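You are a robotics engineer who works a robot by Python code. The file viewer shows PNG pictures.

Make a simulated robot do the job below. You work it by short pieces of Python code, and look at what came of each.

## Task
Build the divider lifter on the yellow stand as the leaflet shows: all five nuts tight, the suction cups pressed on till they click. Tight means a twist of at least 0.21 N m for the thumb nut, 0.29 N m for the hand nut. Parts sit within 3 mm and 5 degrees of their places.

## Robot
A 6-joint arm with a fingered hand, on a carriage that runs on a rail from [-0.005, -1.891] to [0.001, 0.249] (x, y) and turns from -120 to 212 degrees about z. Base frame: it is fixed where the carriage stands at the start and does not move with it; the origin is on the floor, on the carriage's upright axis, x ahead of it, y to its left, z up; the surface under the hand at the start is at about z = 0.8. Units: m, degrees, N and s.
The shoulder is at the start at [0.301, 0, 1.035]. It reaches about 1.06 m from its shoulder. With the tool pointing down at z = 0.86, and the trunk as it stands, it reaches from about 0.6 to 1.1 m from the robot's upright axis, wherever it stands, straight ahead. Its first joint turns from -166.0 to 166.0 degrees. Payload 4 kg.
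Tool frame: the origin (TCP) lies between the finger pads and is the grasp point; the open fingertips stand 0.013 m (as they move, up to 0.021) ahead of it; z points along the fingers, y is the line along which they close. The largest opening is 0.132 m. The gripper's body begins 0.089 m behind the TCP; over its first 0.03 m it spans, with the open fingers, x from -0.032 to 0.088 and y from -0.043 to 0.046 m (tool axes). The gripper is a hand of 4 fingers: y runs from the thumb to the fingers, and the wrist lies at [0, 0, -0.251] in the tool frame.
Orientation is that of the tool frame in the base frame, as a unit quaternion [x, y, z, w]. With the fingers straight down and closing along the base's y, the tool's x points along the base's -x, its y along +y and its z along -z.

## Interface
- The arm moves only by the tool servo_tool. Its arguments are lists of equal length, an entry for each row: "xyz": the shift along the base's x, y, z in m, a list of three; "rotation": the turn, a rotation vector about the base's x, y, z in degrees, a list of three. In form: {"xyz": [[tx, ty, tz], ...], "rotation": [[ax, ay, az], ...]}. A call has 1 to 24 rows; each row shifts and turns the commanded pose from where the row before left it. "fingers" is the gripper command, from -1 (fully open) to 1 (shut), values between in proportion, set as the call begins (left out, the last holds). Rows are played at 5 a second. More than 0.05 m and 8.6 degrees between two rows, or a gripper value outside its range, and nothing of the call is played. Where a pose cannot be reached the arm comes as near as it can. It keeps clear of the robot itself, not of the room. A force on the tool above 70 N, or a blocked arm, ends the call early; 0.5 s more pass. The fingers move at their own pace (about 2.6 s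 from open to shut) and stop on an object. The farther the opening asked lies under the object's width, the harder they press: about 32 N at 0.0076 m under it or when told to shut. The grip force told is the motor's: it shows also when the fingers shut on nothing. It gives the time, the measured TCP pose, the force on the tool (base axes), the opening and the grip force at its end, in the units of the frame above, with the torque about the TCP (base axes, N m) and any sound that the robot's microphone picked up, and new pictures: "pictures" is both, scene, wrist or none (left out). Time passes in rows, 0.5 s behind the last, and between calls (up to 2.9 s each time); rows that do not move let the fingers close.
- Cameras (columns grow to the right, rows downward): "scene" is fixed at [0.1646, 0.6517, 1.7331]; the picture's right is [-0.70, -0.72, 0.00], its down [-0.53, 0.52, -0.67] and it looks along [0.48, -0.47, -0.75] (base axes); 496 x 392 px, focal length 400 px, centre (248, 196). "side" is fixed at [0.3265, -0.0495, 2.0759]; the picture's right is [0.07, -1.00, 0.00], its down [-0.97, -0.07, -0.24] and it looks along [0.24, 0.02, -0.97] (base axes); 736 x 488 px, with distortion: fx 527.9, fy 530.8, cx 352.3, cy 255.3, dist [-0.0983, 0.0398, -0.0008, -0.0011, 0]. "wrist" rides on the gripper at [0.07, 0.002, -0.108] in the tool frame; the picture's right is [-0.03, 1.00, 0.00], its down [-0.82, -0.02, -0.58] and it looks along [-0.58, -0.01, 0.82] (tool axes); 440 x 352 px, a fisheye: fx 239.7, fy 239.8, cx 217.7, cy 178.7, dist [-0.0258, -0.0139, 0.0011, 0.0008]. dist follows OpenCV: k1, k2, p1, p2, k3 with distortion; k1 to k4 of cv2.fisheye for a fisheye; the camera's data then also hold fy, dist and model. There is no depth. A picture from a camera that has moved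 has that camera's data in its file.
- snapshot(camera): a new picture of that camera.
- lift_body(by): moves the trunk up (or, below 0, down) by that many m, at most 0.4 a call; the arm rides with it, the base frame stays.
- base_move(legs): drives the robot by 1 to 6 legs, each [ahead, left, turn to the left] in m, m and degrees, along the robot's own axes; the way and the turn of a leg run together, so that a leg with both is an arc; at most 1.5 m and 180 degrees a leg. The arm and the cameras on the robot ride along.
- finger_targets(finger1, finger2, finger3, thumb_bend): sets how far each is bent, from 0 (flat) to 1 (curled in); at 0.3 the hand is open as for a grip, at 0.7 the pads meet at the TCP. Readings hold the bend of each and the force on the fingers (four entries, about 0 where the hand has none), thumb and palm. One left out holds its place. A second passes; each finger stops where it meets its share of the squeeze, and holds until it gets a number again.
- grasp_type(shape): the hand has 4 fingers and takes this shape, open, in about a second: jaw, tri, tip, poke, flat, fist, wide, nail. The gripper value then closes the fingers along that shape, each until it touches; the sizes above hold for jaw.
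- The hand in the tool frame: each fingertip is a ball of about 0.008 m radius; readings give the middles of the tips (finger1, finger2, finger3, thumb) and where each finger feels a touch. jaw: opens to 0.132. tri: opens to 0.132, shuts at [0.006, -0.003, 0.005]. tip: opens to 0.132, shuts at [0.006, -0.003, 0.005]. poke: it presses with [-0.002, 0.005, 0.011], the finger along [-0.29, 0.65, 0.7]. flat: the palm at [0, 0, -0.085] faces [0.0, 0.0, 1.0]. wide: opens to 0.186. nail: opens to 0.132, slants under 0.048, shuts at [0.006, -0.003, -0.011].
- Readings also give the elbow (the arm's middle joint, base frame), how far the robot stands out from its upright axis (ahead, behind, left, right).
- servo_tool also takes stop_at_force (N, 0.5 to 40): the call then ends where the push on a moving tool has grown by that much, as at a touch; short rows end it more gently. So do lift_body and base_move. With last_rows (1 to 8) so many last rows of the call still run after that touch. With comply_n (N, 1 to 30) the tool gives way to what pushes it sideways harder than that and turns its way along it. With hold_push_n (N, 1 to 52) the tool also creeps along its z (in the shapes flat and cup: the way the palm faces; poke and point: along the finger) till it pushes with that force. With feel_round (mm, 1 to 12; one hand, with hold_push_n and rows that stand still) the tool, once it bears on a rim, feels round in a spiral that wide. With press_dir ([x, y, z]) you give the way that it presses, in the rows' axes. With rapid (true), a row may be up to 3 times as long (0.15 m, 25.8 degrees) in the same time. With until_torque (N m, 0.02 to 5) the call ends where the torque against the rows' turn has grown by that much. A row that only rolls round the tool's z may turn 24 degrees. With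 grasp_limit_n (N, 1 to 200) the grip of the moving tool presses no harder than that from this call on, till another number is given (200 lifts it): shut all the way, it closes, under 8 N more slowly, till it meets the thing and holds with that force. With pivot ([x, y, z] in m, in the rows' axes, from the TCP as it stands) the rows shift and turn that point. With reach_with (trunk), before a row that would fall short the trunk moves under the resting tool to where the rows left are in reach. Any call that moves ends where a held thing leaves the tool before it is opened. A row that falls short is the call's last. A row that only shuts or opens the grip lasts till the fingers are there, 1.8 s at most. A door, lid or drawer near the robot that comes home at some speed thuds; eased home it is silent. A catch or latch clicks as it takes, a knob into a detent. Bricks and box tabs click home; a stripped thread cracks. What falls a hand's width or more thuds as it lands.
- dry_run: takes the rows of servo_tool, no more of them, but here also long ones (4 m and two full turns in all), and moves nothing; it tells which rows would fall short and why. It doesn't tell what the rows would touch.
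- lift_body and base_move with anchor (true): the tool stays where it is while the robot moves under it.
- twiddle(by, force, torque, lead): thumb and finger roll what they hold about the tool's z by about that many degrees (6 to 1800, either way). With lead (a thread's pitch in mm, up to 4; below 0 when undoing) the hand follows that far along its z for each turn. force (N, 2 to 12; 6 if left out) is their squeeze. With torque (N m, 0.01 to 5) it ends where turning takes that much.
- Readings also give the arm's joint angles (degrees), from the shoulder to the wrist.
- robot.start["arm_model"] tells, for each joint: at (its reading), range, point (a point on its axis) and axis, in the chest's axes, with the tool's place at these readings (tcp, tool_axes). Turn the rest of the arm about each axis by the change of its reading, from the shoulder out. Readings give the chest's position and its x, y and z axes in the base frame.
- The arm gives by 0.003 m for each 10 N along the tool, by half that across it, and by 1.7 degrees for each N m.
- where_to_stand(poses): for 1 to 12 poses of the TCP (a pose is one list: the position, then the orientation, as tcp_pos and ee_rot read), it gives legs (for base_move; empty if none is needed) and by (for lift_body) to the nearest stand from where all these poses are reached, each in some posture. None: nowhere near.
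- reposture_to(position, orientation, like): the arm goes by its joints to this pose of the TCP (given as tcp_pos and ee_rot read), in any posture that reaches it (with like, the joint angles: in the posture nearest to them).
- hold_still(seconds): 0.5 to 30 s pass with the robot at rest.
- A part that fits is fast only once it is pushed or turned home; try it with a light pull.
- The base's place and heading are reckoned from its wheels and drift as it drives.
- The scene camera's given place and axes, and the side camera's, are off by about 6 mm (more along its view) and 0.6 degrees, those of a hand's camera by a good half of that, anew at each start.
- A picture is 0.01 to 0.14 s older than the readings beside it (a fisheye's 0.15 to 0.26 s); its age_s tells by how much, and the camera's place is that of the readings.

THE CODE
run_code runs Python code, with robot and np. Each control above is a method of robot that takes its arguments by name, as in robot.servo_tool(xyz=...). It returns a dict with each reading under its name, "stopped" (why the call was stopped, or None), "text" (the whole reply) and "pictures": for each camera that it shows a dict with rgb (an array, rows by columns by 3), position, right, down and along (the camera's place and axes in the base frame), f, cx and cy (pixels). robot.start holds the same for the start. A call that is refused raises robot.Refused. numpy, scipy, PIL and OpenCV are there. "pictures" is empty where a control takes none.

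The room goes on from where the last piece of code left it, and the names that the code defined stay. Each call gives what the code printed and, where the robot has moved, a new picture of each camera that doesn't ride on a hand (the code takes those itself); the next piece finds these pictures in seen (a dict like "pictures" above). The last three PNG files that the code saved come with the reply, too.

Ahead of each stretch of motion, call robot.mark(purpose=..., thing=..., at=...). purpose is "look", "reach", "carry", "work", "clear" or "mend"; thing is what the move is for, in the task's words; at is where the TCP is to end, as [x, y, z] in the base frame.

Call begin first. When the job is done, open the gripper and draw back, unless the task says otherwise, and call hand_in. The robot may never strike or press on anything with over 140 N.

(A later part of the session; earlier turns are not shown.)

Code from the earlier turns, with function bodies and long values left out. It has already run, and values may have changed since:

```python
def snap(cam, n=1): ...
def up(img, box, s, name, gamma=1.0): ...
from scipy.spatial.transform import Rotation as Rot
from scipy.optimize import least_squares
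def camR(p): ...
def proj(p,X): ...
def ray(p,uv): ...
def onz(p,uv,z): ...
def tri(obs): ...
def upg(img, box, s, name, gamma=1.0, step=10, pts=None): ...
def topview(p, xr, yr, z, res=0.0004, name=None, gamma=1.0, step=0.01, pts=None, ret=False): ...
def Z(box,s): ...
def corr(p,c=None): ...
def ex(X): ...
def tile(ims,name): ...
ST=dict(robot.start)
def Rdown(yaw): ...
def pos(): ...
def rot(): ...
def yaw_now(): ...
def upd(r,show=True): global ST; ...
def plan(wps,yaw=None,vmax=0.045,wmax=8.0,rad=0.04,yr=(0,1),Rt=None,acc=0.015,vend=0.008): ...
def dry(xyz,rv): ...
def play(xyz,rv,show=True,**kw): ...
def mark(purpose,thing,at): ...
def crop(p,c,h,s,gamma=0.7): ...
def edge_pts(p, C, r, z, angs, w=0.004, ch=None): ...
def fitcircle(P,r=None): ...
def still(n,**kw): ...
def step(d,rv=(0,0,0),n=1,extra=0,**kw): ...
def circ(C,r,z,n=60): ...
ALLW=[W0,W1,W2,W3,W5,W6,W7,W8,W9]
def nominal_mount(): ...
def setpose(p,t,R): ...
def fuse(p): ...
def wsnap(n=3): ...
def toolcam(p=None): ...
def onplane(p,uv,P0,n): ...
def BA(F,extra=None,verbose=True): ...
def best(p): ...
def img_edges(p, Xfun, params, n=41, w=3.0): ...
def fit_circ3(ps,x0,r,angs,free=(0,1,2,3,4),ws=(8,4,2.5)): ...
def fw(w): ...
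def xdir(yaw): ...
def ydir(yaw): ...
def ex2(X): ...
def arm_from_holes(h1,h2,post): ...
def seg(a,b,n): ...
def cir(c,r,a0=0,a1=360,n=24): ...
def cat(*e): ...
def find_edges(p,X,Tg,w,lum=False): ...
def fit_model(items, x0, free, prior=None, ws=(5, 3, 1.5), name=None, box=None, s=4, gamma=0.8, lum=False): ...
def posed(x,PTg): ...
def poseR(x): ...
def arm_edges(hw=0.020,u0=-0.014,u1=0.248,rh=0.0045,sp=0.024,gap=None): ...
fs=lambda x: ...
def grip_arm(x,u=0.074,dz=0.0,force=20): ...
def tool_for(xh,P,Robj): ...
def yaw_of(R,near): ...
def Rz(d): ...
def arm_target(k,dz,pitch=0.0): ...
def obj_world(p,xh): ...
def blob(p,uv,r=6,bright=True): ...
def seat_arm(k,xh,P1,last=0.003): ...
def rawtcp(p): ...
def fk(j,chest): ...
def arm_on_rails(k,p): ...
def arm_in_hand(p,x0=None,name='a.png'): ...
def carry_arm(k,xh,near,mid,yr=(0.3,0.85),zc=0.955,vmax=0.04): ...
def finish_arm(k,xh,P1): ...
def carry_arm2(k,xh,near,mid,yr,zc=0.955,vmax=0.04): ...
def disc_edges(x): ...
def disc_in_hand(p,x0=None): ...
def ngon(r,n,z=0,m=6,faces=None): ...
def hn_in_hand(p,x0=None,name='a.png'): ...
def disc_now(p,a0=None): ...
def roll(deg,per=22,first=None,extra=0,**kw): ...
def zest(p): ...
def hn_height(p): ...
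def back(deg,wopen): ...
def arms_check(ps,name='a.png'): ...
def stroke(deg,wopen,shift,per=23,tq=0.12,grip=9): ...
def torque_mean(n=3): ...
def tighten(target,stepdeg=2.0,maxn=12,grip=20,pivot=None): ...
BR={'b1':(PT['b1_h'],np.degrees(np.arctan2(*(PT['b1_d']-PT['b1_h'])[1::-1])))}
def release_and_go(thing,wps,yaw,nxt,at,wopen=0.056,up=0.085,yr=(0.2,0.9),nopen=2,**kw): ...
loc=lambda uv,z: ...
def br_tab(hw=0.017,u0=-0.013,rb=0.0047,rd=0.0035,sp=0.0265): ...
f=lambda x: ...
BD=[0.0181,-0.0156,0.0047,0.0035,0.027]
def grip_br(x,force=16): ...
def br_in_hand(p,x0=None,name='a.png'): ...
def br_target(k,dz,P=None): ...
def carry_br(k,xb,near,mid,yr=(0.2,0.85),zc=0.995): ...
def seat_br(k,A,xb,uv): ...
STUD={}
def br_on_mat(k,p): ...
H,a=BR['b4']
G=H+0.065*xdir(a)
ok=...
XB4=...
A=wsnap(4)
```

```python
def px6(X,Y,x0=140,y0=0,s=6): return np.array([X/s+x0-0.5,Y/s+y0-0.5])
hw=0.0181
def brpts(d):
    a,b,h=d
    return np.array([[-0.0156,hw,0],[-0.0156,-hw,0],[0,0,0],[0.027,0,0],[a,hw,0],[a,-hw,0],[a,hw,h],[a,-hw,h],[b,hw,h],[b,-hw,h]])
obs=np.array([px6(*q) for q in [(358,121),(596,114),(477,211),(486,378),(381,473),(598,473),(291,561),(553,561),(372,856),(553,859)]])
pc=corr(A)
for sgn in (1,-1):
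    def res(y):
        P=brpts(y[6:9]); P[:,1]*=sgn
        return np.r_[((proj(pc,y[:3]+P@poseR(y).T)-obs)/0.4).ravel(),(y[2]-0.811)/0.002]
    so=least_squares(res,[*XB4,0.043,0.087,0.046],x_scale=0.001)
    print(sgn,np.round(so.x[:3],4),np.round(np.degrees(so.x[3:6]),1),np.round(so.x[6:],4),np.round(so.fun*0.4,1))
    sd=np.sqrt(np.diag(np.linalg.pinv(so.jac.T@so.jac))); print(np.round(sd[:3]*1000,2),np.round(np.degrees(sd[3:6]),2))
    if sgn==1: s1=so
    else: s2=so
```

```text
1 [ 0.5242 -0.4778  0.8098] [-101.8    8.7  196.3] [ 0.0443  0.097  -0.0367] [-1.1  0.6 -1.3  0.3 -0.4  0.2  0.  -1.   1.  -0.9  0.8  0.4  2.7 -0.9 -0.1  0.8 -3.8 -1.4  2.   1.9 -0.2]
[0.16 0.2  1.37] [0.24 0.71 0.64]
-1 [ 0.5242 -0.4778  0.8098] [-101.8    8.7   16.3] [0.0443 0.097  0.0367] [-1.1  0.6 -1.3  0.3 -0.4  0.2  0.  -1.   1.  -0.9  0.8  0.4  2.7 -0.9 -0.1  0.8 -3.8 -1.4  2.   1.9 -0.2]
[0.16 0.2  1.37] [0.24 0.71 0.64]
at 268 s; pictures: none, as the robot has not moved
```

```python
use=[0,1,2,3,4,5,6,7,9]
def res(y):
    P=brpts(y[6:9]); P[:,1]*=-1
    return np.r_[((proj(pc,y[:3]+P@poseR(y).T)-obs)[use]/0.4).ravel(),(y[2]-0.811)/0.002]
so=least_squares(res,[*XB4,0.043,0.087,0.046],x_scale=0.001)
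print(np.round(so.x[:3],4),np.round(np.degrees(so.x[3:6]),1),np.round(so.x[6:],4),np.round(so.fun*0.4,1))
sd=np.sqrt(np.diag(np.linalg.pinv(so.jac.T@so.jac))); print(np.round(sd[:3]*1000,2),np.round(np.degrees(sd[3:6]),2),np.round(sd[6:]*1000,2))
def br_full(d):
    a,b,h=d
    return cat(br_tab(*BD),seg((a,-hw*.9,0),(a,hw*.9,0),10),seg((a,-hw*.9,h),(a,hw*.9,h),12),seg((a,hw,0.003),(a,hw,h-0.003),10),seg((a,-hw,0.003),(a,-hw,h-0.003),10),seg((a+0.002,hw,h),(b-0.002,hw,h),14),seg((a+0.002,-hw,h),(a+0.014,-hw,h),6))
f=lambda x: posed(x[:6],br_full(x[6:9]))
x,sd,e,n=fit_model([(pc,f)],so.x,[0,1,2,3,4,5,6,8],ws=(2,1.5),name='a.png',box=(140,0,300,160),s=6,gamma=0.6,lum=True,prior=lambda z:[(z[2]-0.811)/0.002])
print(np.round(x[:3],4),np.round(np.degrees(x[3:6]),1),np.round(x[6:],4),np.round(sd[:3]*1000,2),np.round(np.degrees(sd[3:6]),2),e,n)
XB4f=x
print(pos(), Rot.from_matrix(poseR(x)).apply([0,0,1]))
```

```text
[ 0.5248 -0.4778  0.8098] [-103.6    4.    13.4] [0.0435 0.0889 0.0439] [-0.2  0.3 -0.1  0.2  0.2  0.1 -0.2 -0.6 -0.3 -0.4  0.5  0.6 -0.3 -0.7 -0.1  0.6  0.5 -0.  -0.2]
[0.17 0.2  1.41] [0.28 0.76 0.66] [0.39 0.87 1.54]
[ 0.5246 -0.478   0.8137] [-102.9    5.3   15.1] [0.0429 0.0889 0.0428] [0.06 0.07 0.75] [0.15 0.35 0.31] 0.1630799290926823 139
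[ 0.50833 -0.54031  0.93208] [-0.27313072 -0.02924415  0.96153231]
at 268 s; pictures: a.png
```

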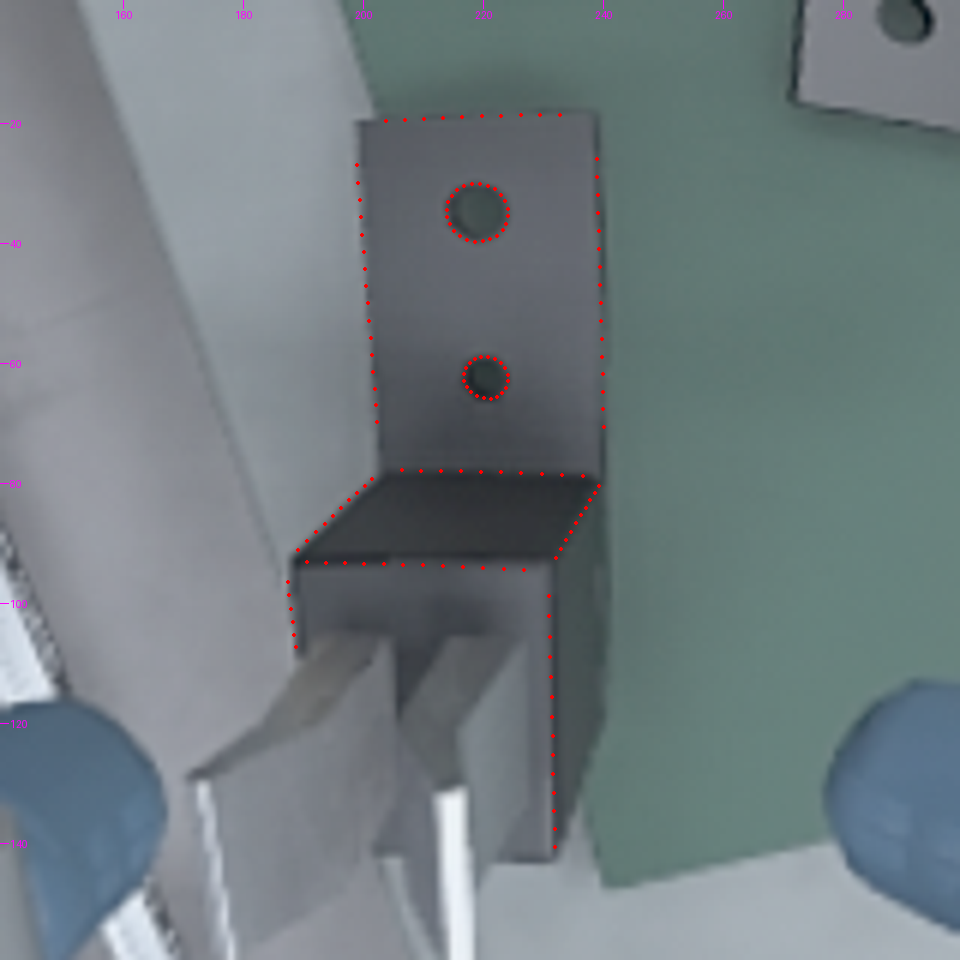

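```python
x,sd,e,n=fit_model([(pc,f)],XB4f,[0,1,2,3,4,5,6,8],ws=(2,1.5),lum=True,prior=lambda z:[(z[2]-0.815)/0.001])
print(np.round(x[:3],4),np.round(np.degrees(x[3:6]),1),np.round(x[6:],4),e,n); XB4f=x
Ro=poseR(x); nrm=Ro[:,2]
xh0=np.array([0.065,0,0.0315,np.pi,0,np.pi])
G,Rg=tool_for(xh0,x[:3],Ro); print(G,yaw_of(Rg,75),Rg.as_matrix()[:,2])
xyz,rv=plan([G+0.078*nrm,G],yaw=yaw_of(Rg,75),Rt=Rg,yr=(0,0.27),vmax=0.02,vend=0.003,rad=0.008,wmax=6)
print(len(xyz),np.round(np.cumsum(xyz,0)+pos(),4),np.round(np.linalg.norm(rv,axis=1),1))
print(dry(xyz,rv)['text'])
```

```text
[ 0.5246 -0.4779  0.8147] [-102.9    5.6   15.3] [0.0428 0.0889 0.0423] 0.17629042389677232 139
[ 0.50144547 -0.54203813  0.83856222] 77.12275738331796 [ 0.27809803  0.03371568 -0.9599608 ]
8 [[ 0.5004 -0.5415  0.9269]
 [ 0.4923 -0.5428  0.9216]
 [ 0.4844 -0.544   0.9162]
 [ 0.484  -0.5442  0.8989]
 [ 0.4893 -0.5435  0.8803]
 [ 0.4947 -0.5429  0.8618]
 [ 0.4994 -0.5423  0.8457]
 [ 0.5014 -0.542   0.8386]] [5.2 5.2 5.2 0.4 0.  0.  0.  0. ]
every row is in reach
fingertips at the last pose, as now bent (base frame): [[0.538, -0.533, 0.844], [0.531, -0.568, 0.841], [0.464, -0.551, 0.822], [0.472, -0.516, 0.826]]
at 268 s; pictures: scene, side
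```

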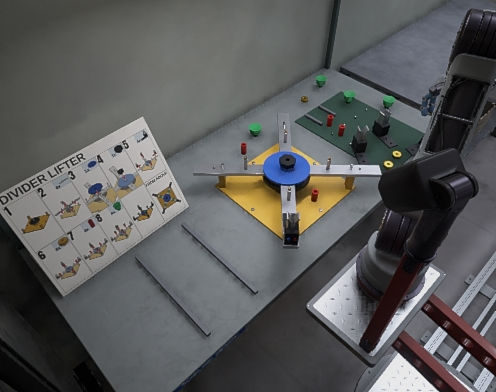

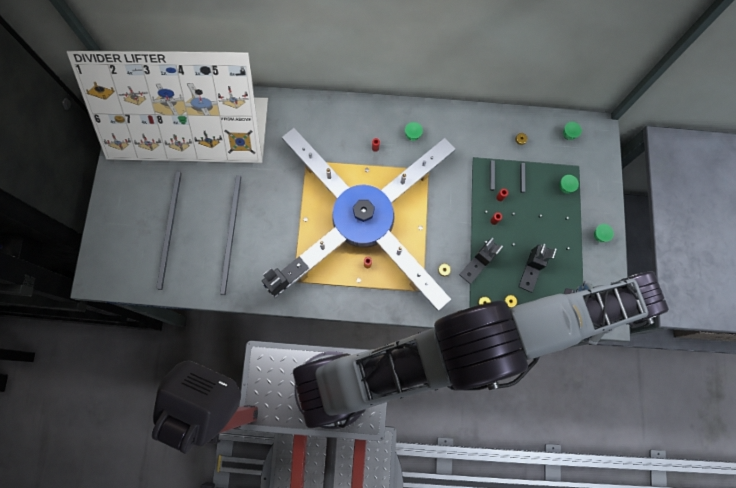

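```python
mark('reach','gripper bracket',G)
xyz,rv=plan([G+0.078*nrm,G],yaw=yaw_of(Rg,75),Rt=Rg,yr=(0,0.27),vmax=0.018,vend=0.003,rad=0.008,wmax=6)
play(xyz,rv); print(ST['finger forces'])
if not ST['stopped']:
    still(4,fingers=1,grasp_limit_n=16); print(ST['fingertips'],ST['finger forces'])
A=wsnap(4)
upg(A['rgb'],(0,0,440,352),2,'b.png',0.7,step=20)
tc=toolcam(A)
upg(A['rgb'],(130,0,310,260),4,'a.png',0.6,step=20,pts=proj(tc,posed(xh0,br_full(XB4f[6:9]))[0]))
```

```text
t 270.3 pos [0.5011, -0.5434, 0.8384] yaw 77.3 tilt [15.8  2.1] F [-0.2, 0.0, 0.2] T [0.01, 0.03, 0.0] w 0.0559 g 0.0 stop None
   | joints allow a turn about the tool's z of: [250.0, -90.0]
[0.1, 0.1, 0.0, 0.0, 0.0, 0.0]
t 272.0 pos [0.5006, -0.5434, 0.8381] yaw 77.3 tilt [15.9  2. ] F [-1.3, -0.3, 0.9] T [0.02, -0.01, -0.01] w 0.0311 g 16.3 stop None
   | mean force: [0.01, 0.06, 0.11]
   | touch: [[0.0187, 0.0195, 0.0036], [-0.0179, 0.0182, 0.0048], [-0.0178, -0.0173, 0.0051], [0.0179, -0.0173, 0.006]]
   | joints allow a turn about the tool's z of: [250.0, -90.0]
[[0.0173, 0.0241, 0.0032], [-0.0179, 0.0244, 0.0047], [-0.0181, -0.0218, 0.0053], [0.0176, -0.0216, 0.0043]] [13.9, 14.0, 13.6, 0.0, 14.8, 0.0]
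at 272 s; pictures: scene, side, b.png, a.png
```

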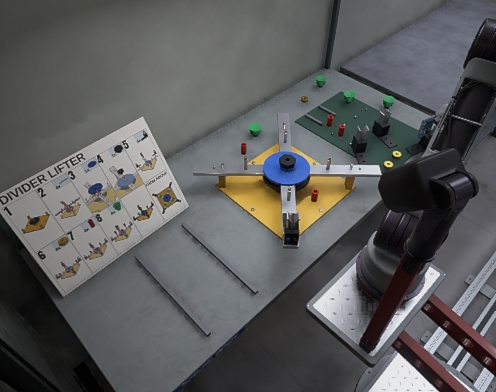

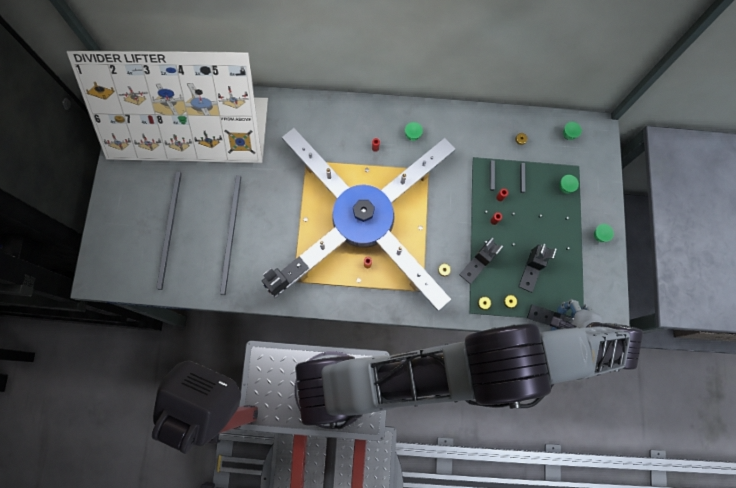

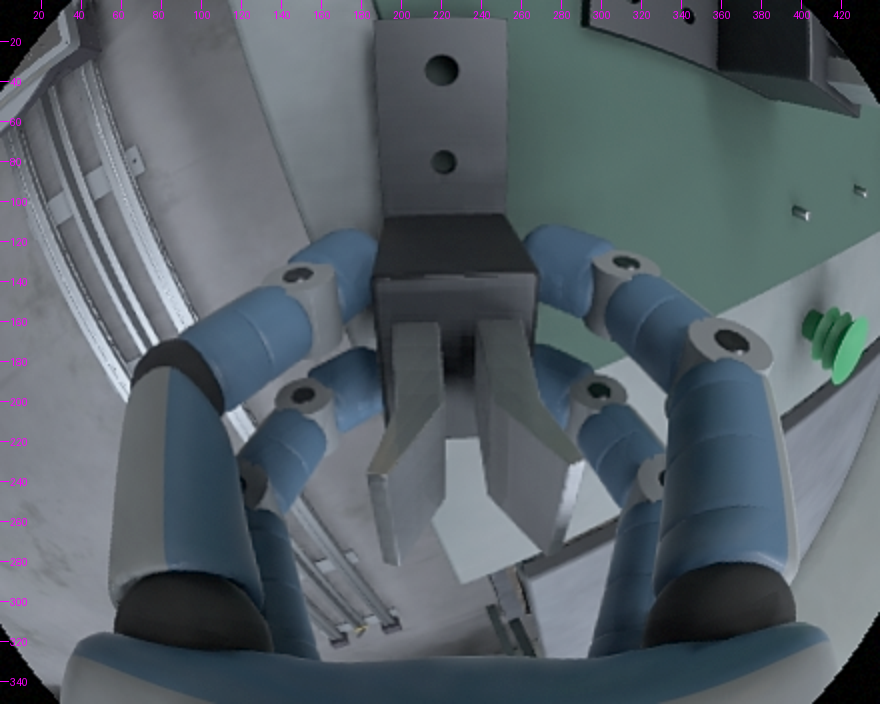

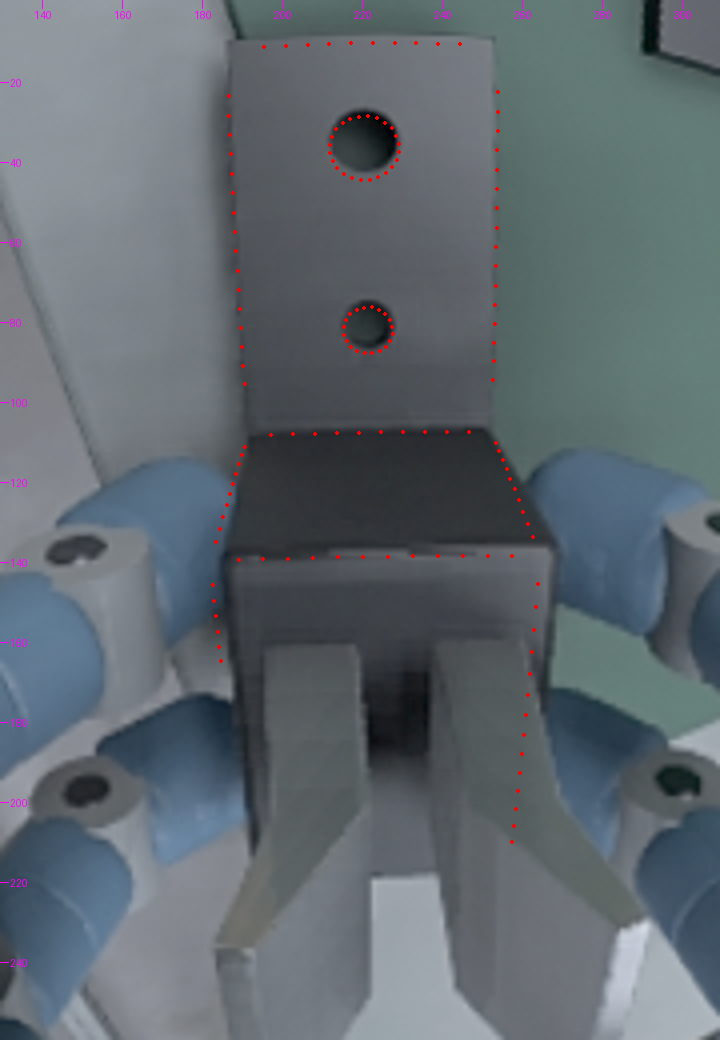

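```python
def br_full2(d):
    a,h=d
    return cat(br_tab(*BD),seg((a,-hw*.9,0),(a,hw*.9,0),10),seg((a,-hw*.9,h),(a,hw*.9,h),12),seg((a,hw,0.003),(a,hw,h-0.003),10),seg((a,-hw,0.003),(a,-hw,h-0.003),10),seg((a+0.002,hw,h),(a+0.012,hw,h),8),seg((a+0.002,-hw,h),(a+0.012,-hw,h),8))
f2=lambda x: posed(x[:6],br_full2(x[6:8]))
x=np.r_[xh0,0.043,0.0425]; x[0]=0.0655; x[5]+=0.0
x,sd,e,n=fit_model([(tc,f2)],x,range(8),ws=(5,3,2,1.5),name='a.png',box=(130,0,310,260),s=4,gamma=0.6,lum=True)
print(np.round(x[:3],4),np.round(np.degrees(x[3:6]),2),np.round(x[6:],4),np.round(sd[:3]*1000,2),np.round(np.degrees(sd[3:6]),2),e,n)
XH=x
```

```text
[ 0.0661 -0.      0.0326] [180.47   2.03 177.19] [0.043  0.0452] [0.04 0.04 0.27] [0.11 0.15 0.13] 0.24084262976424387 133
at 272 s; pictures: a.png
```

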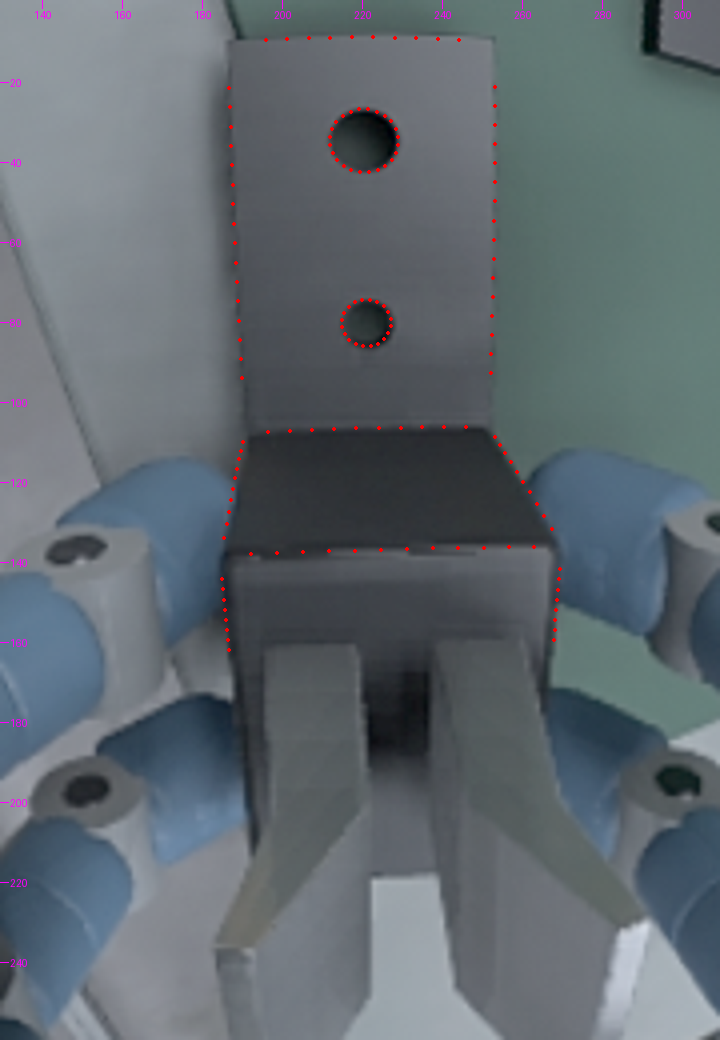

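```python
for i in range(-8,0):
    p=ALLW[i]; 
    if abs(p['tips'][0][1])<0.027:
        x=np.r_[xh0,0.043,0.0445]; x[0]=0.0655
        x,sd,e,n=fit_model([(toolcam(p),f2)],x,range(8),ws=(5,3,2,1.5),lum=True)
        Ph,Ro=obj_world(p,x[:6])
        print(i,np.round(p['tcp'],3),np.round(x[:3],4),np.round(np.degrees(x[3:6]),2),np.round(x[6:],4),round(e,2),n,'world',np.round(Ph,4),np.round(np.degrees(Ro[:2,2]),1))
```

```text
-8 [ 0.719 -0.042  0.917] [0.068  0.0001 0.0377] [179.81   2.36 180.16] [0.0474 0.0491] 0.39 36 world [ 0.7658 -0.0913  0.8793] [ 1.7 -1.6]
-6 [ 0.635 -0.577  0.843] [0.0645 0.0003 0.03  ] [180.15  -2.81 181.09] [0.0433 0.0416] 0.21 139 world [ 0.5985 -0.6307  0.8127] [2.4 1.6]
-5 [0.536 0.143 0.944] [0.0644 0.     0.031 ] [180.43  -0.69 179.83] [0.0431 0.0443] 0.29 131 world [0.5818 0.098  0.9132] [-0.4  0.5]
-4 [0.537 0.143 0.92 ] [0.065  0.0006 0.0332] [180.76  -0.21 180.37] [0.0445 0.0463] 0.18 118 world [0.583  0.0967 0.8864] [-0.1  0.2]
-1 [ 0.501 -0.544  0.838] [ 0.0661 -0.      0.0327] [180.45   2.06 177.22] [0.0431 0.0453] 0.22 133 world [ 0.5245 -0.4783  0.8134] [-12.8  -0.7]
at 272 s; pictures: none, as the robot has not moved
```

```python
def br_in_hand(p,x0=None,name='a.png'):
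    tc=toolcam(p); ws=(3,2,1.5)
    if x0 is None:
        x0=[0.065,0,p['tcp'][2]-0.812,np.pi,0,np.pi]; uv=proj(tc,[x0[:3],np.array(x0[:3])-[0.027,0,0]])
        H=onz(tc,[blob(p,uv[0],12,False),blob(p,uv[1],9,False)],x0[2]); x0[0],x0[1]=H[:,0].mean()+0.0135,H[:,1].mean(); ws=(4,3,2,1.5)
    z0=x0[2]; p0=x0[4]
    x,sd,e,n=fit_model([(tc,f2)],np.r_[x0,0.0433,0.045],range(8),ws=ws,name=name,box=(150,0,300,260),s=4,gamma=0.6,lum=True,prior=lambda z:[(z[2]-z0)/0.0003,(z[4]-p0)/0.005,(z[6]-0.0433)/0.0002,(z[7]-0.045)/0.0002])
    print('hole in tool',np.round(x[:3],4),'yaw %.2f pitch %.2f roll %.2f'%(np.degrees(x[3])-180,np.degrees(x[4]),np.degrees(x[5])-180),np.round(x[6:],4),round(e,2),n)
    return x[:6]
xb=br_in_hand(A,XH[:6])
A,xb=carry_br('mm',xb,45,[],yr=(0.15,0.8),zc=0.975)
```

```text
hole in tool [ 0.0661 -0.      0.0326] yaw 0.42 pitch 2.02 roll -2.76 [0.0431 0.0451] 0.25 133
every row is in reach 13
t 275.0 pos [0.5304, -0.2262, 0.9414] yaw 45.6 tilt [ 3.2 -0.5] F [-1.1, -0.6, -1.4] T [0.0, -0.01, 0.02] w 0.031 g 15.8 stop None
   | touch: [[0.0185, 0.0186, 0.0044], [-0.0183, 0.0192, 0.0053], [-0.019, -0.0173, 0.0052], [0.0189, -0.017, 0.0057]]
   | joints allow a turn about the tool's z of: [170.0, -160.0]
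[14.1, 13.9, 13.5, 0.0, 14.5, 0.1] [47.5, -5.5, 0.0, 137.8, 2.9, 45.3, -5.0]
hole in tool [0.0662 0.0003 0.032 ] yaw -0.16 pitch 1.61 roll -2.14 [0.0432 0.0451] 0.25 134
[[224.55423389  34.03505461]
 [223.68563639  73.67227429]] [ 0.57870374 -0.17946566  0.91177043]
at 275 s; pictures: scene, side, a.png, b.png
```

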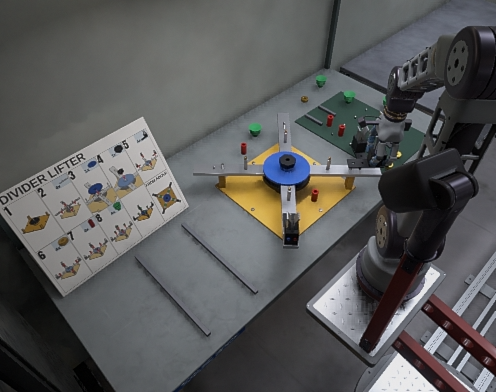

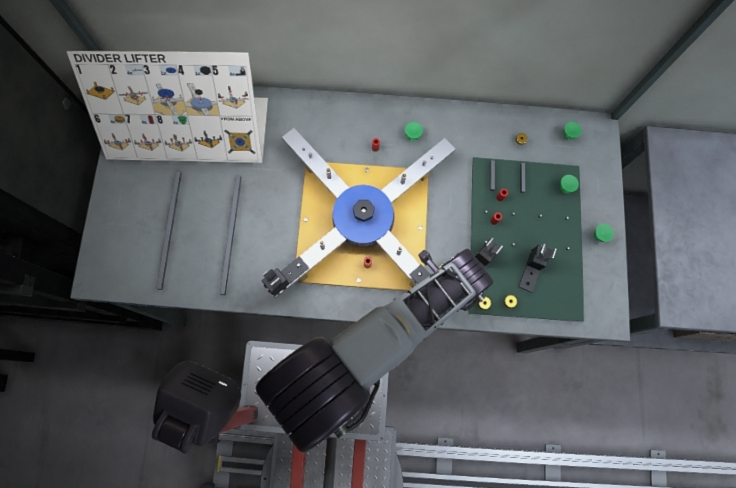

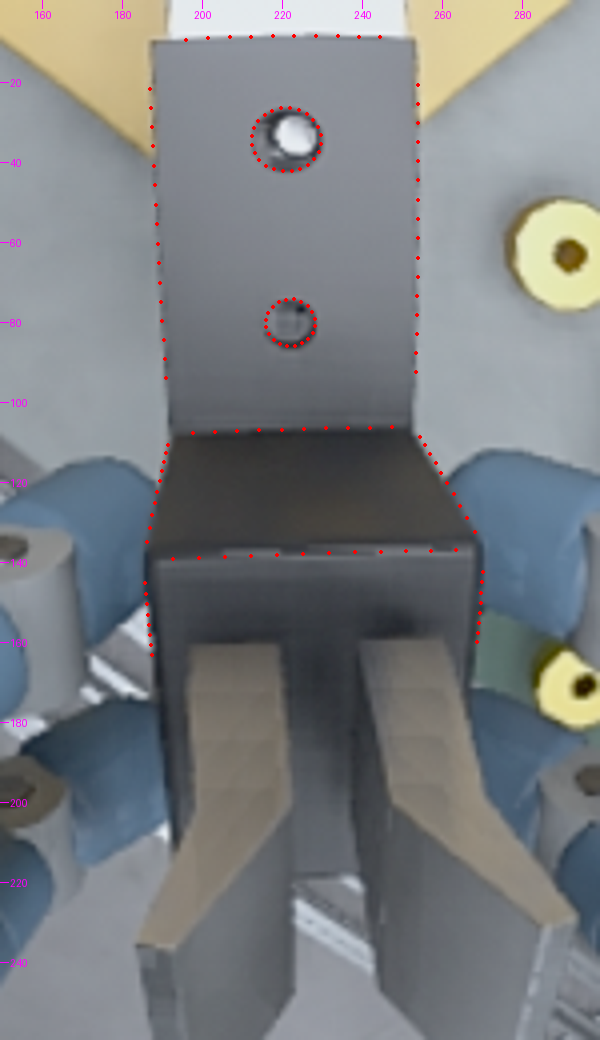

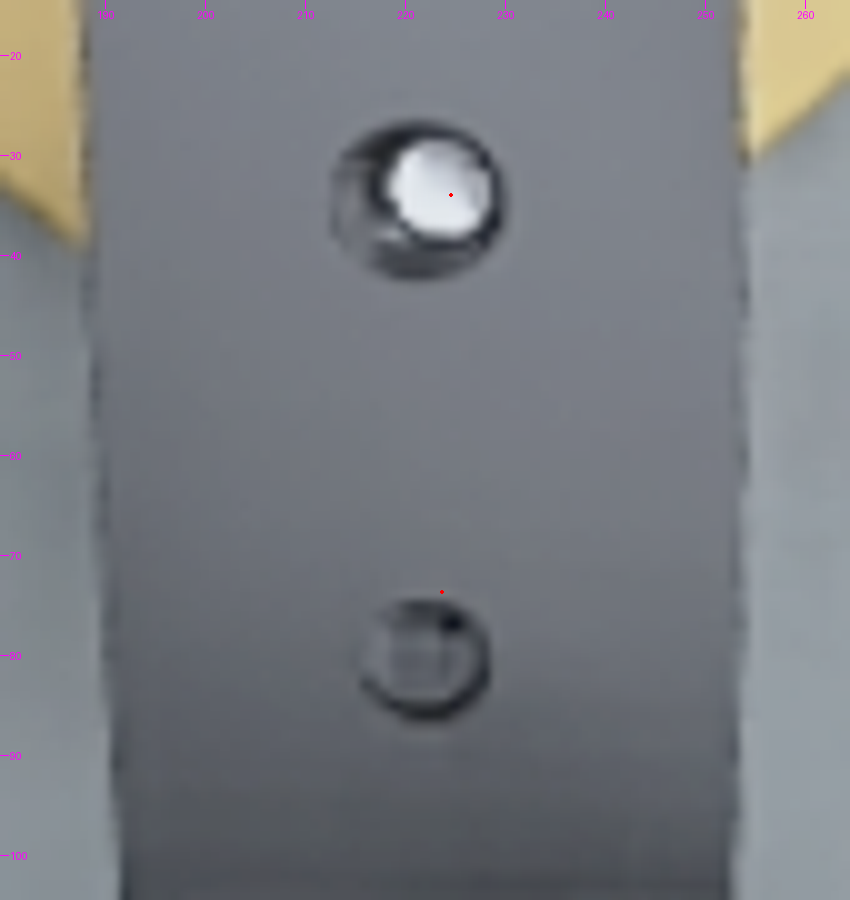

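```python
xb=seat_br('mm',A,xb,(223.5,33.3))
```

```text
stud [223.21574915  33.7318537 ] [ 0.58048112 -0.1803135   0.901     ] hole [ 0.57870374 -0.17946566  0.91177043]
t 277.4 pos [0.5342, -0.2275, 0.9201] yaw 45.0 tilt [ 2.8 -0.2] F [0.1, -0.3, -2.6] T [-0.01, 0.03, 0.02] w 0.031 g 16.1 stop None
   | touch: [[0.0175, 0.0199, 0.0037], [-0.0181, 0.0186, 0.005], [-0.0185, -0.0174, 0.0051], [0.0179, -0.0163, 0.0049]]
   | joints allow a turn about the tool's z of: [170.0, -170.0]
t 278.7 pos [0.5345, -0.2277, 0.916] yaw 45.1 tilt [ 2.9 -0. ] F [-0.5, -0.2, 5.5] T [0.11, -0.09, 0.02] w 0.0311 g 16.1 stop None
   | mean force: [-0.54, 0.26, 4.91]
   | touch: [[0.0183, 0.0185, 0.0042], [-0.018, 0.0192, 0.0049], [-0.0187, -0.0178, 0.0047], [0.0179, -0.0172, 0.0044]]
   | joints allow a turn about the tool's z of: [170.0, -170.0]
hole in tool [0.0669 0.0005 0.031 ] yaw 0.14 pitch 1.21 roll -2.21 [0.0435 0.0452] 0.3 128
hole [ 0.58403297 -0.18057987  0.88731444] yaw -135.09900085181692 pitch 0.8236113906040551
at 279 s; pictures: scene, side, a.png, b.png
```

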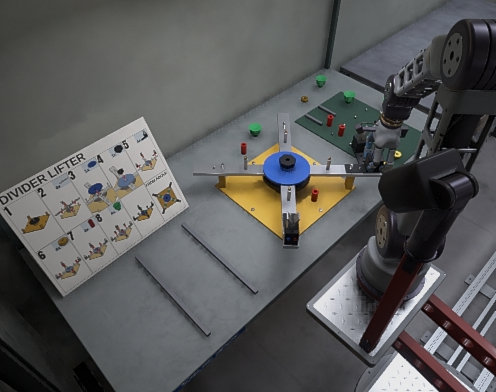

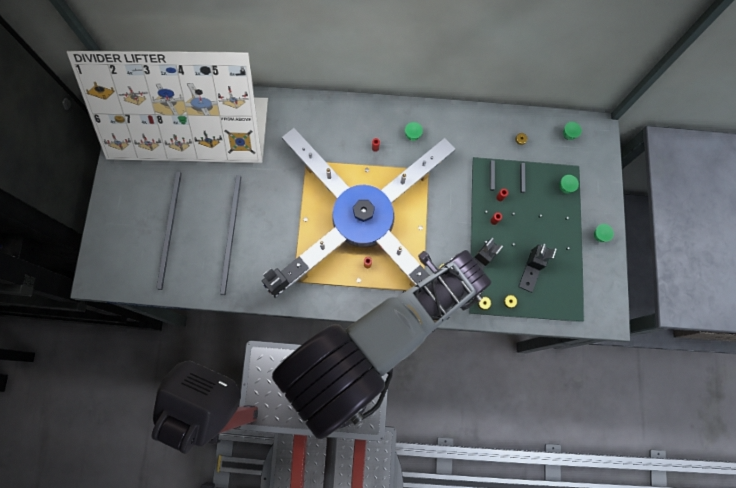

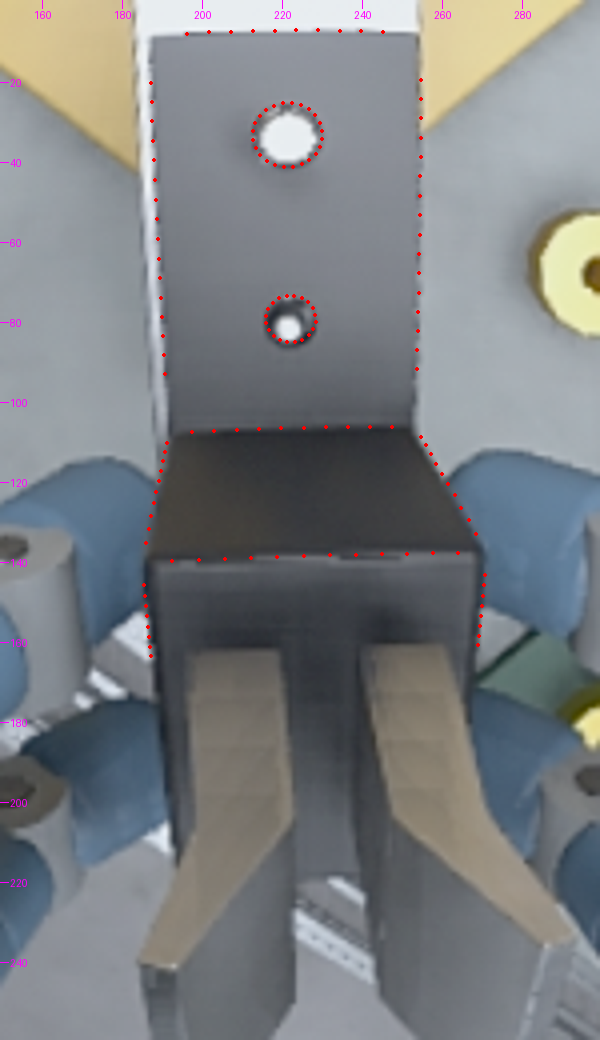

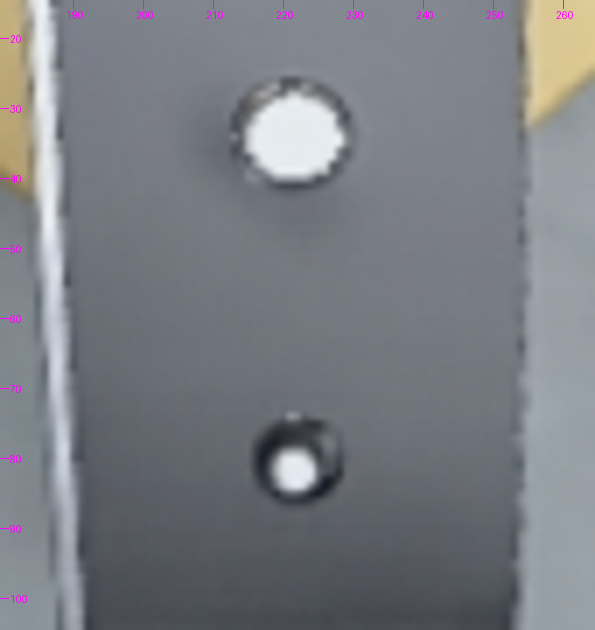

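```python
B=ALLW[-1]; P2=onz(corr(B),blob(B,(221,34),8),0.901); print(P2); STUD['mm2']=P2
H,a=BR['b1']; G=H+0.065*xdir(a); G[2]=0.8435
ok=release_and_go('gripper bracket',[[G[0]-0.03,G[1]+0.03,1.02],[G[0],G[1],0.935]],a+180,'gripper bracket',G,up=0.105,yr=(0.25,0.9))
if ok:
    A=wsnap(4); X=br_on_mat('b1',A)
```

```text
[ 0.58302732 -0.18070374  0.901     ]
t 281.3 pos [0.5347, -0.2273, 0.9171] yaw 45.1 tilt [ 2.9 -0. ] F [-0.8, 0.3, -0.6] T [0.02, 0.02, -0.06] w 0.0561 g 0.0 stop None
   | mean force: [0.38, 0.02, 0.1]
   | joints allow a turn about the tool's z of: [170.0, -170.0]
[0.0, 0.0, 0.0, 0.1, 0.0, 0.0]
every row is in reach 17
t 285.3 pos [0.6593, -0.3525, 0.9318] yaw 141.0 tilt [0.4 0.2] F [0.0, -0.2, 0.6] T [0.02, -0.01, 0.01] w 0.0564 g 0.0 stop None
   | joints allow a turn about the tool's z of: [270.0, -70.0]
[ 0.61  -0.313  0.812] -37.483612975304546 [0.07 0.07 0.   3.87 0.   0.  ] 0.26252011991277513 83
at 285 s; pictures: scene, side, a.png
```

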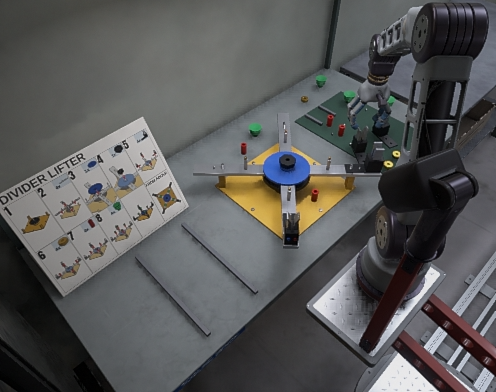

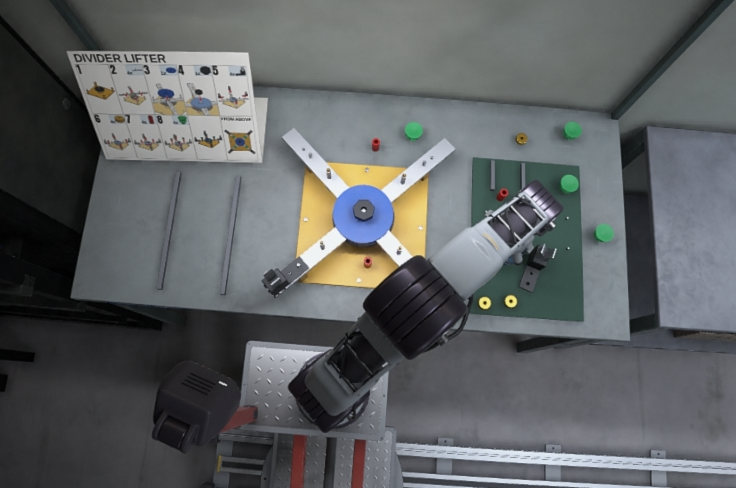

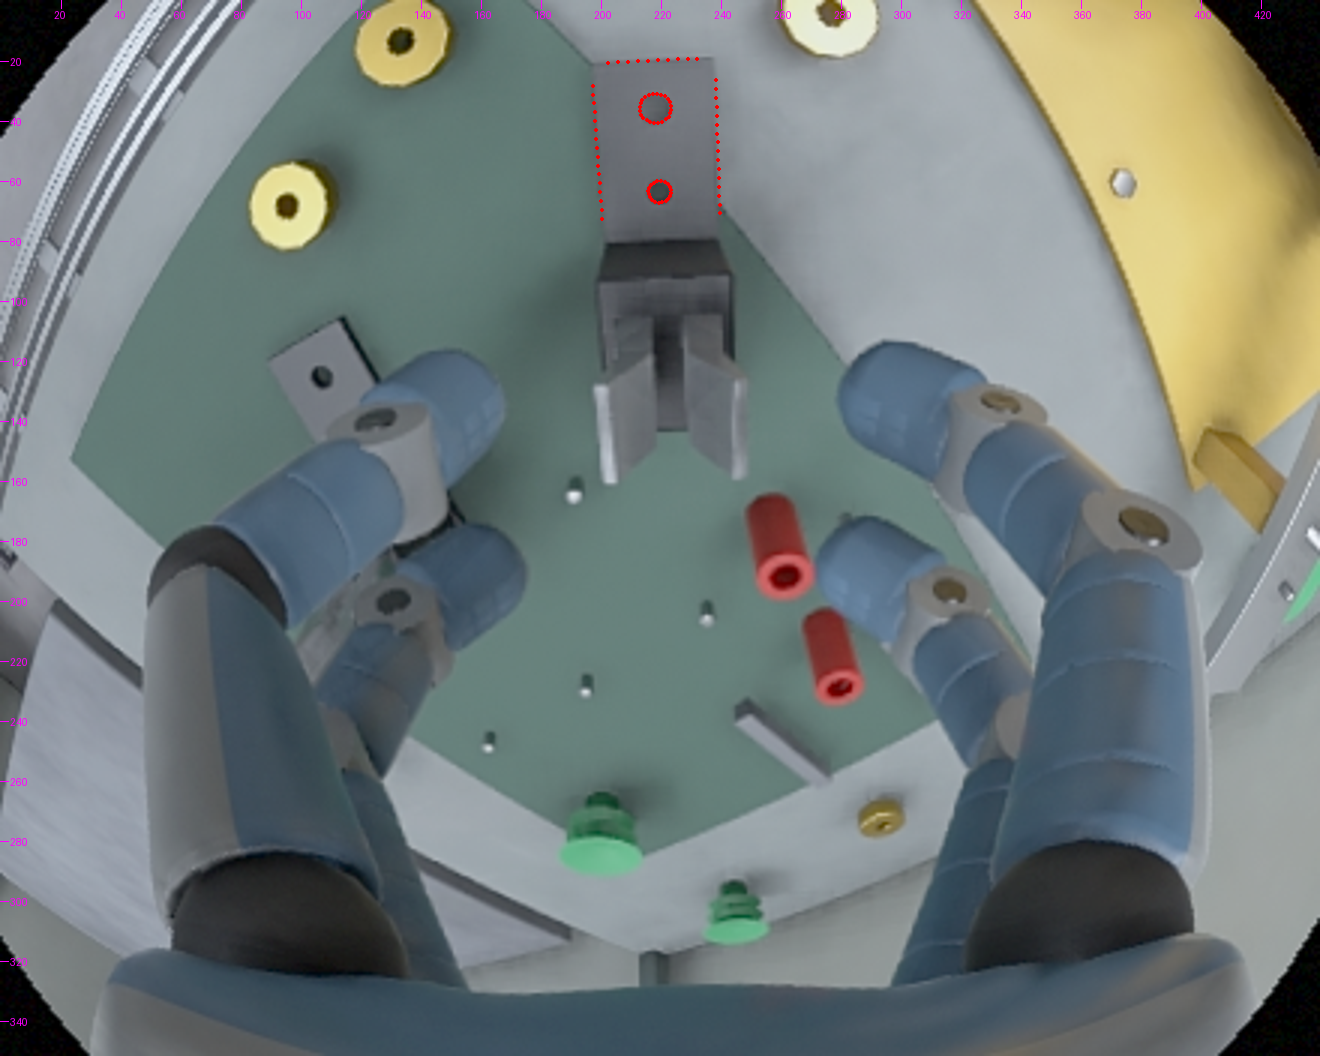

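```python
grip_br(X)
A=wsnap(3); xb=br_in_hand(A)
if min(ST['finger forces'][:3])>5:
    A,xb=carry_br('pm',xb,135,[],zc=0.975)
```

```text
t 286.9 pos [0.6602, -0.3527, 0.8433] yaw 142.7 tilt [-0.  -0.1] F [-0.9, -0.5, -0.3] T [0.04, 0.0, 0.01] w 0.0564 g 0.0 stop None
   | joints allow a turn about the tool's z of: [270.0, -70.0]
[0.0, 0.1, 0.0, 0.0, 0.0, 0.1]
t 288.8 pos [0.6601, -0.3527, 0.8429] yaw 142.7 tilt [-0.1 -0.2] F [-0.1, 0.1, 0.3] T [0.02, -0.02, -0.01] w 0.0312 g 16.4 stop None
   | mean force: [0.11, -0.1, 0.15]
   | touch: [[0.0175, 0.0193, 0.0046], [-0.0183, 0.0181, 0.005], [-0.0176, -0.017, 0.0051], [0.0189, -0.0168, 0.0052]]
   | joints allow a turn about the tool's z of: [270.0, -70.0]
[[0.0169, 0.0238, 0.0052], [-0.018, 0.0236, 0.0044], [-0.0181, -0.0219, 0.0048], [0.0185, -0.0212, 0.0047]] [14.4, 14.2, 13.7, 0.0, 15.3, 0.0]
hole in tool [0.0656 0.0017 0.0318] yaw 1.18 pitch -0.86 roll -0.04 [0.0432 0.0447] 0.31 138
every row is in reach 12
t 291.7 pos [0.9059, -0.228, 0.9465] yaw 136.2 tilt [ 0.5 -0.6] F [-0.2, -0.9, -2.2] T [-0.03, -0.04, 0.03] w 0.031 g 15.9 stop None
   | touch: [[0.0175, 0.0187, 0.0049], [-0.0179, 0.0197, 0.0054], [-0.0182, -0.0171, 0.0047], [0.019, -0.0172, 0.0052]]
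   | joints allow a turn about the tool's z of: [240.0, -100.0]
[14.3, 14.2, 13.8, 0.1, 14.6, 0.0] [20.9, 34.5, 0.0, 79.8, -0.2, 64.9, -67.0]
hole in tool [0.0648 0.0014 0.0338] yaw 0.64 pitch -1.42 roll -0.06 [0.043  0.0446] 0.28 135
[[221.80175897  33.55653794]
 [221.28014444  71.78068353]] [ 0.85961271 -0.18226788  0.91156777]
at 292 s; pictures: scene, side, a.png, b.png
```

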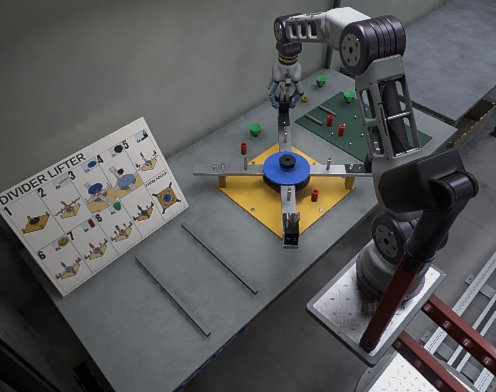

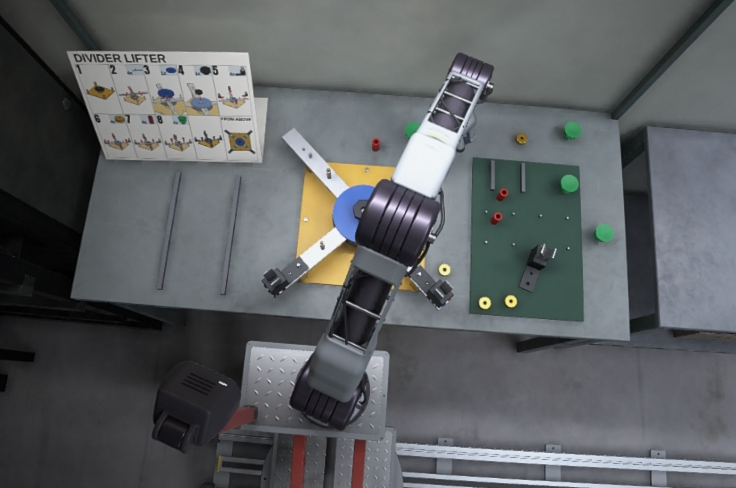

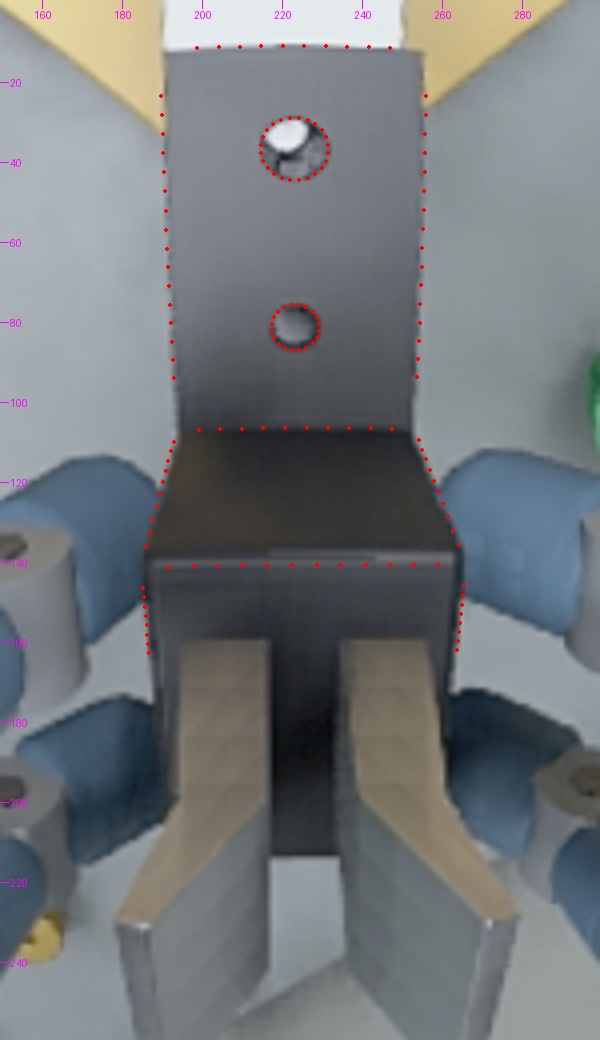

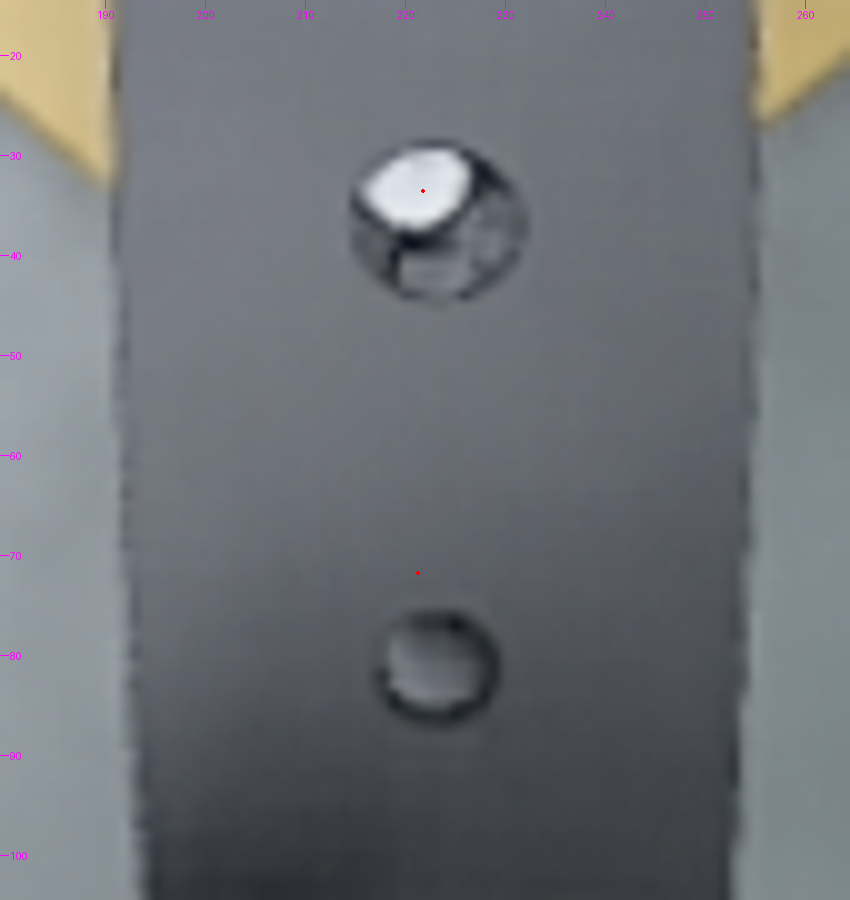

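```python
def seat_br(k,A,xb,uv,ref=True):
    if ref: uv=blob(A,uv,6.5)
    P1=onz(corr(A),np.array(uv),0.901); print('stud',uv,P1,'hole',obj_world(A,xb)[0]); STUD[k]=P1
    t,R=tool_for(xb,*br_target(k,0.019+0.002,P1)); mark('carry','gripper bracket',t-[0,0,0.021])
    xyz,rv=plan([t],yaw=yaw_of(R,yaw_now()),Rt=R,vmax=0.003,wmax=0.6)
    dn=[0.002,0.002,0.003,0.003,0.003,0.002,0.002,0.0015]
    r=play(np.r_[xyz,[[0,0,-d] for d in dn]],np.r_[rv,np.zeros((len(dn),3))],stop_at_force=6)
    if not r['stopped']:
        mark('work','gripper bracket',pos()-[0,0,0.003]); step((0,0,-0.002),n=2,extra=3,hold_push_n=7)
    else: upd(robot.hold_still(seconds=0.5))
    B=wsnap(3); xb=br_in_hand(B,xb); upg(B['rgb'],(180,15,265,105),7,'b.png',0.7)
    Ph,Ro=obj_world(B,xb); print('hole',Ph,'yaw',np.degrees(np.arctan2(Ro[1,0],Ro[0,0])),'pitch',np.degrees(np.arcsin(-Ro[2,0])))
    STUD[k+'2']=onz(corr(B),blob(B,proj(toolcam(B),[xb[:3]])[0],8),0.901); print(STUD[k+'2'])
    return xb
x0=xb.copy(); x0[4]=np.radians(-0.6); x0[2]=0.0325
x,sd,e,n=fit_model([(toolcam(A),lambda x: posed(x,br_tab(*BD)))],x0,[0,1,3],ws=(2,1.5),lum=True); print(x,e)
xb=seat_br('pm',A,x,(221.0,32.3),False)
```

```text
[ 0.06473445  0.00149589  0.0325      3.15448297 -0.01047198  3.14052837] 0.3598387491488883
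stud (221.0, 32.3) [ 0.85711272 -0.18125144  0.901     ] hole [ 0.85968406 -0.182211    0.91288794]
t 293.9 pos [0.902, -0.227, 0.9242] yaw 135.2 tilt [ 0.5 -0.5] F [0.9, -0.8, -0.2] T [0.08, 0.09, 0.02] w 0.0311 g 15.6 stop None
   | touch: [[0.0177, 0.0196, 0.0046], [-0.0177, 0.0194, 0.0057], [-0.0186, -0.0167, 0.0044], [0.0191, -0.0163, 0.005]]
   | joints allow a turn about the tool's z of: [230.0, -100.0]
t 295.2 pos [0.9015, -0.2262, 0.9219] yaw 135.2 tilt [ 0.4 -0.2] F [0.1, -1.2, 4.0] T [0.13, 0.14, 0.02] w 0.0311 g 15.7 stop None
   | mean force: [0.55, -0.42, 4.88]
   | touch: [[0.0186, 0.0197, 0.0043], [-0.0164, 0.019, 0.0051], [-0.0185, -0.017, 0.0051], [0.0187, -0.0169, 0.0045]]
   | joints allow a turn about the tool's z of: [230.0, -100.0]
hole in tool [0.0659 0.0015 0.0339] yaw 0.71 pitch -1.38 roll -0.17 [0.0435 0.045 ] 0.27 134
hole [ 0.85642942 -0.17928317  0.8869254 ] yaw -45.52341589541412 pitch 0.9052094250492662
[ 0.85689825 -0.17991175  0.901     ]
at 295 s; pictures: scene, side, a.png, b.png
```

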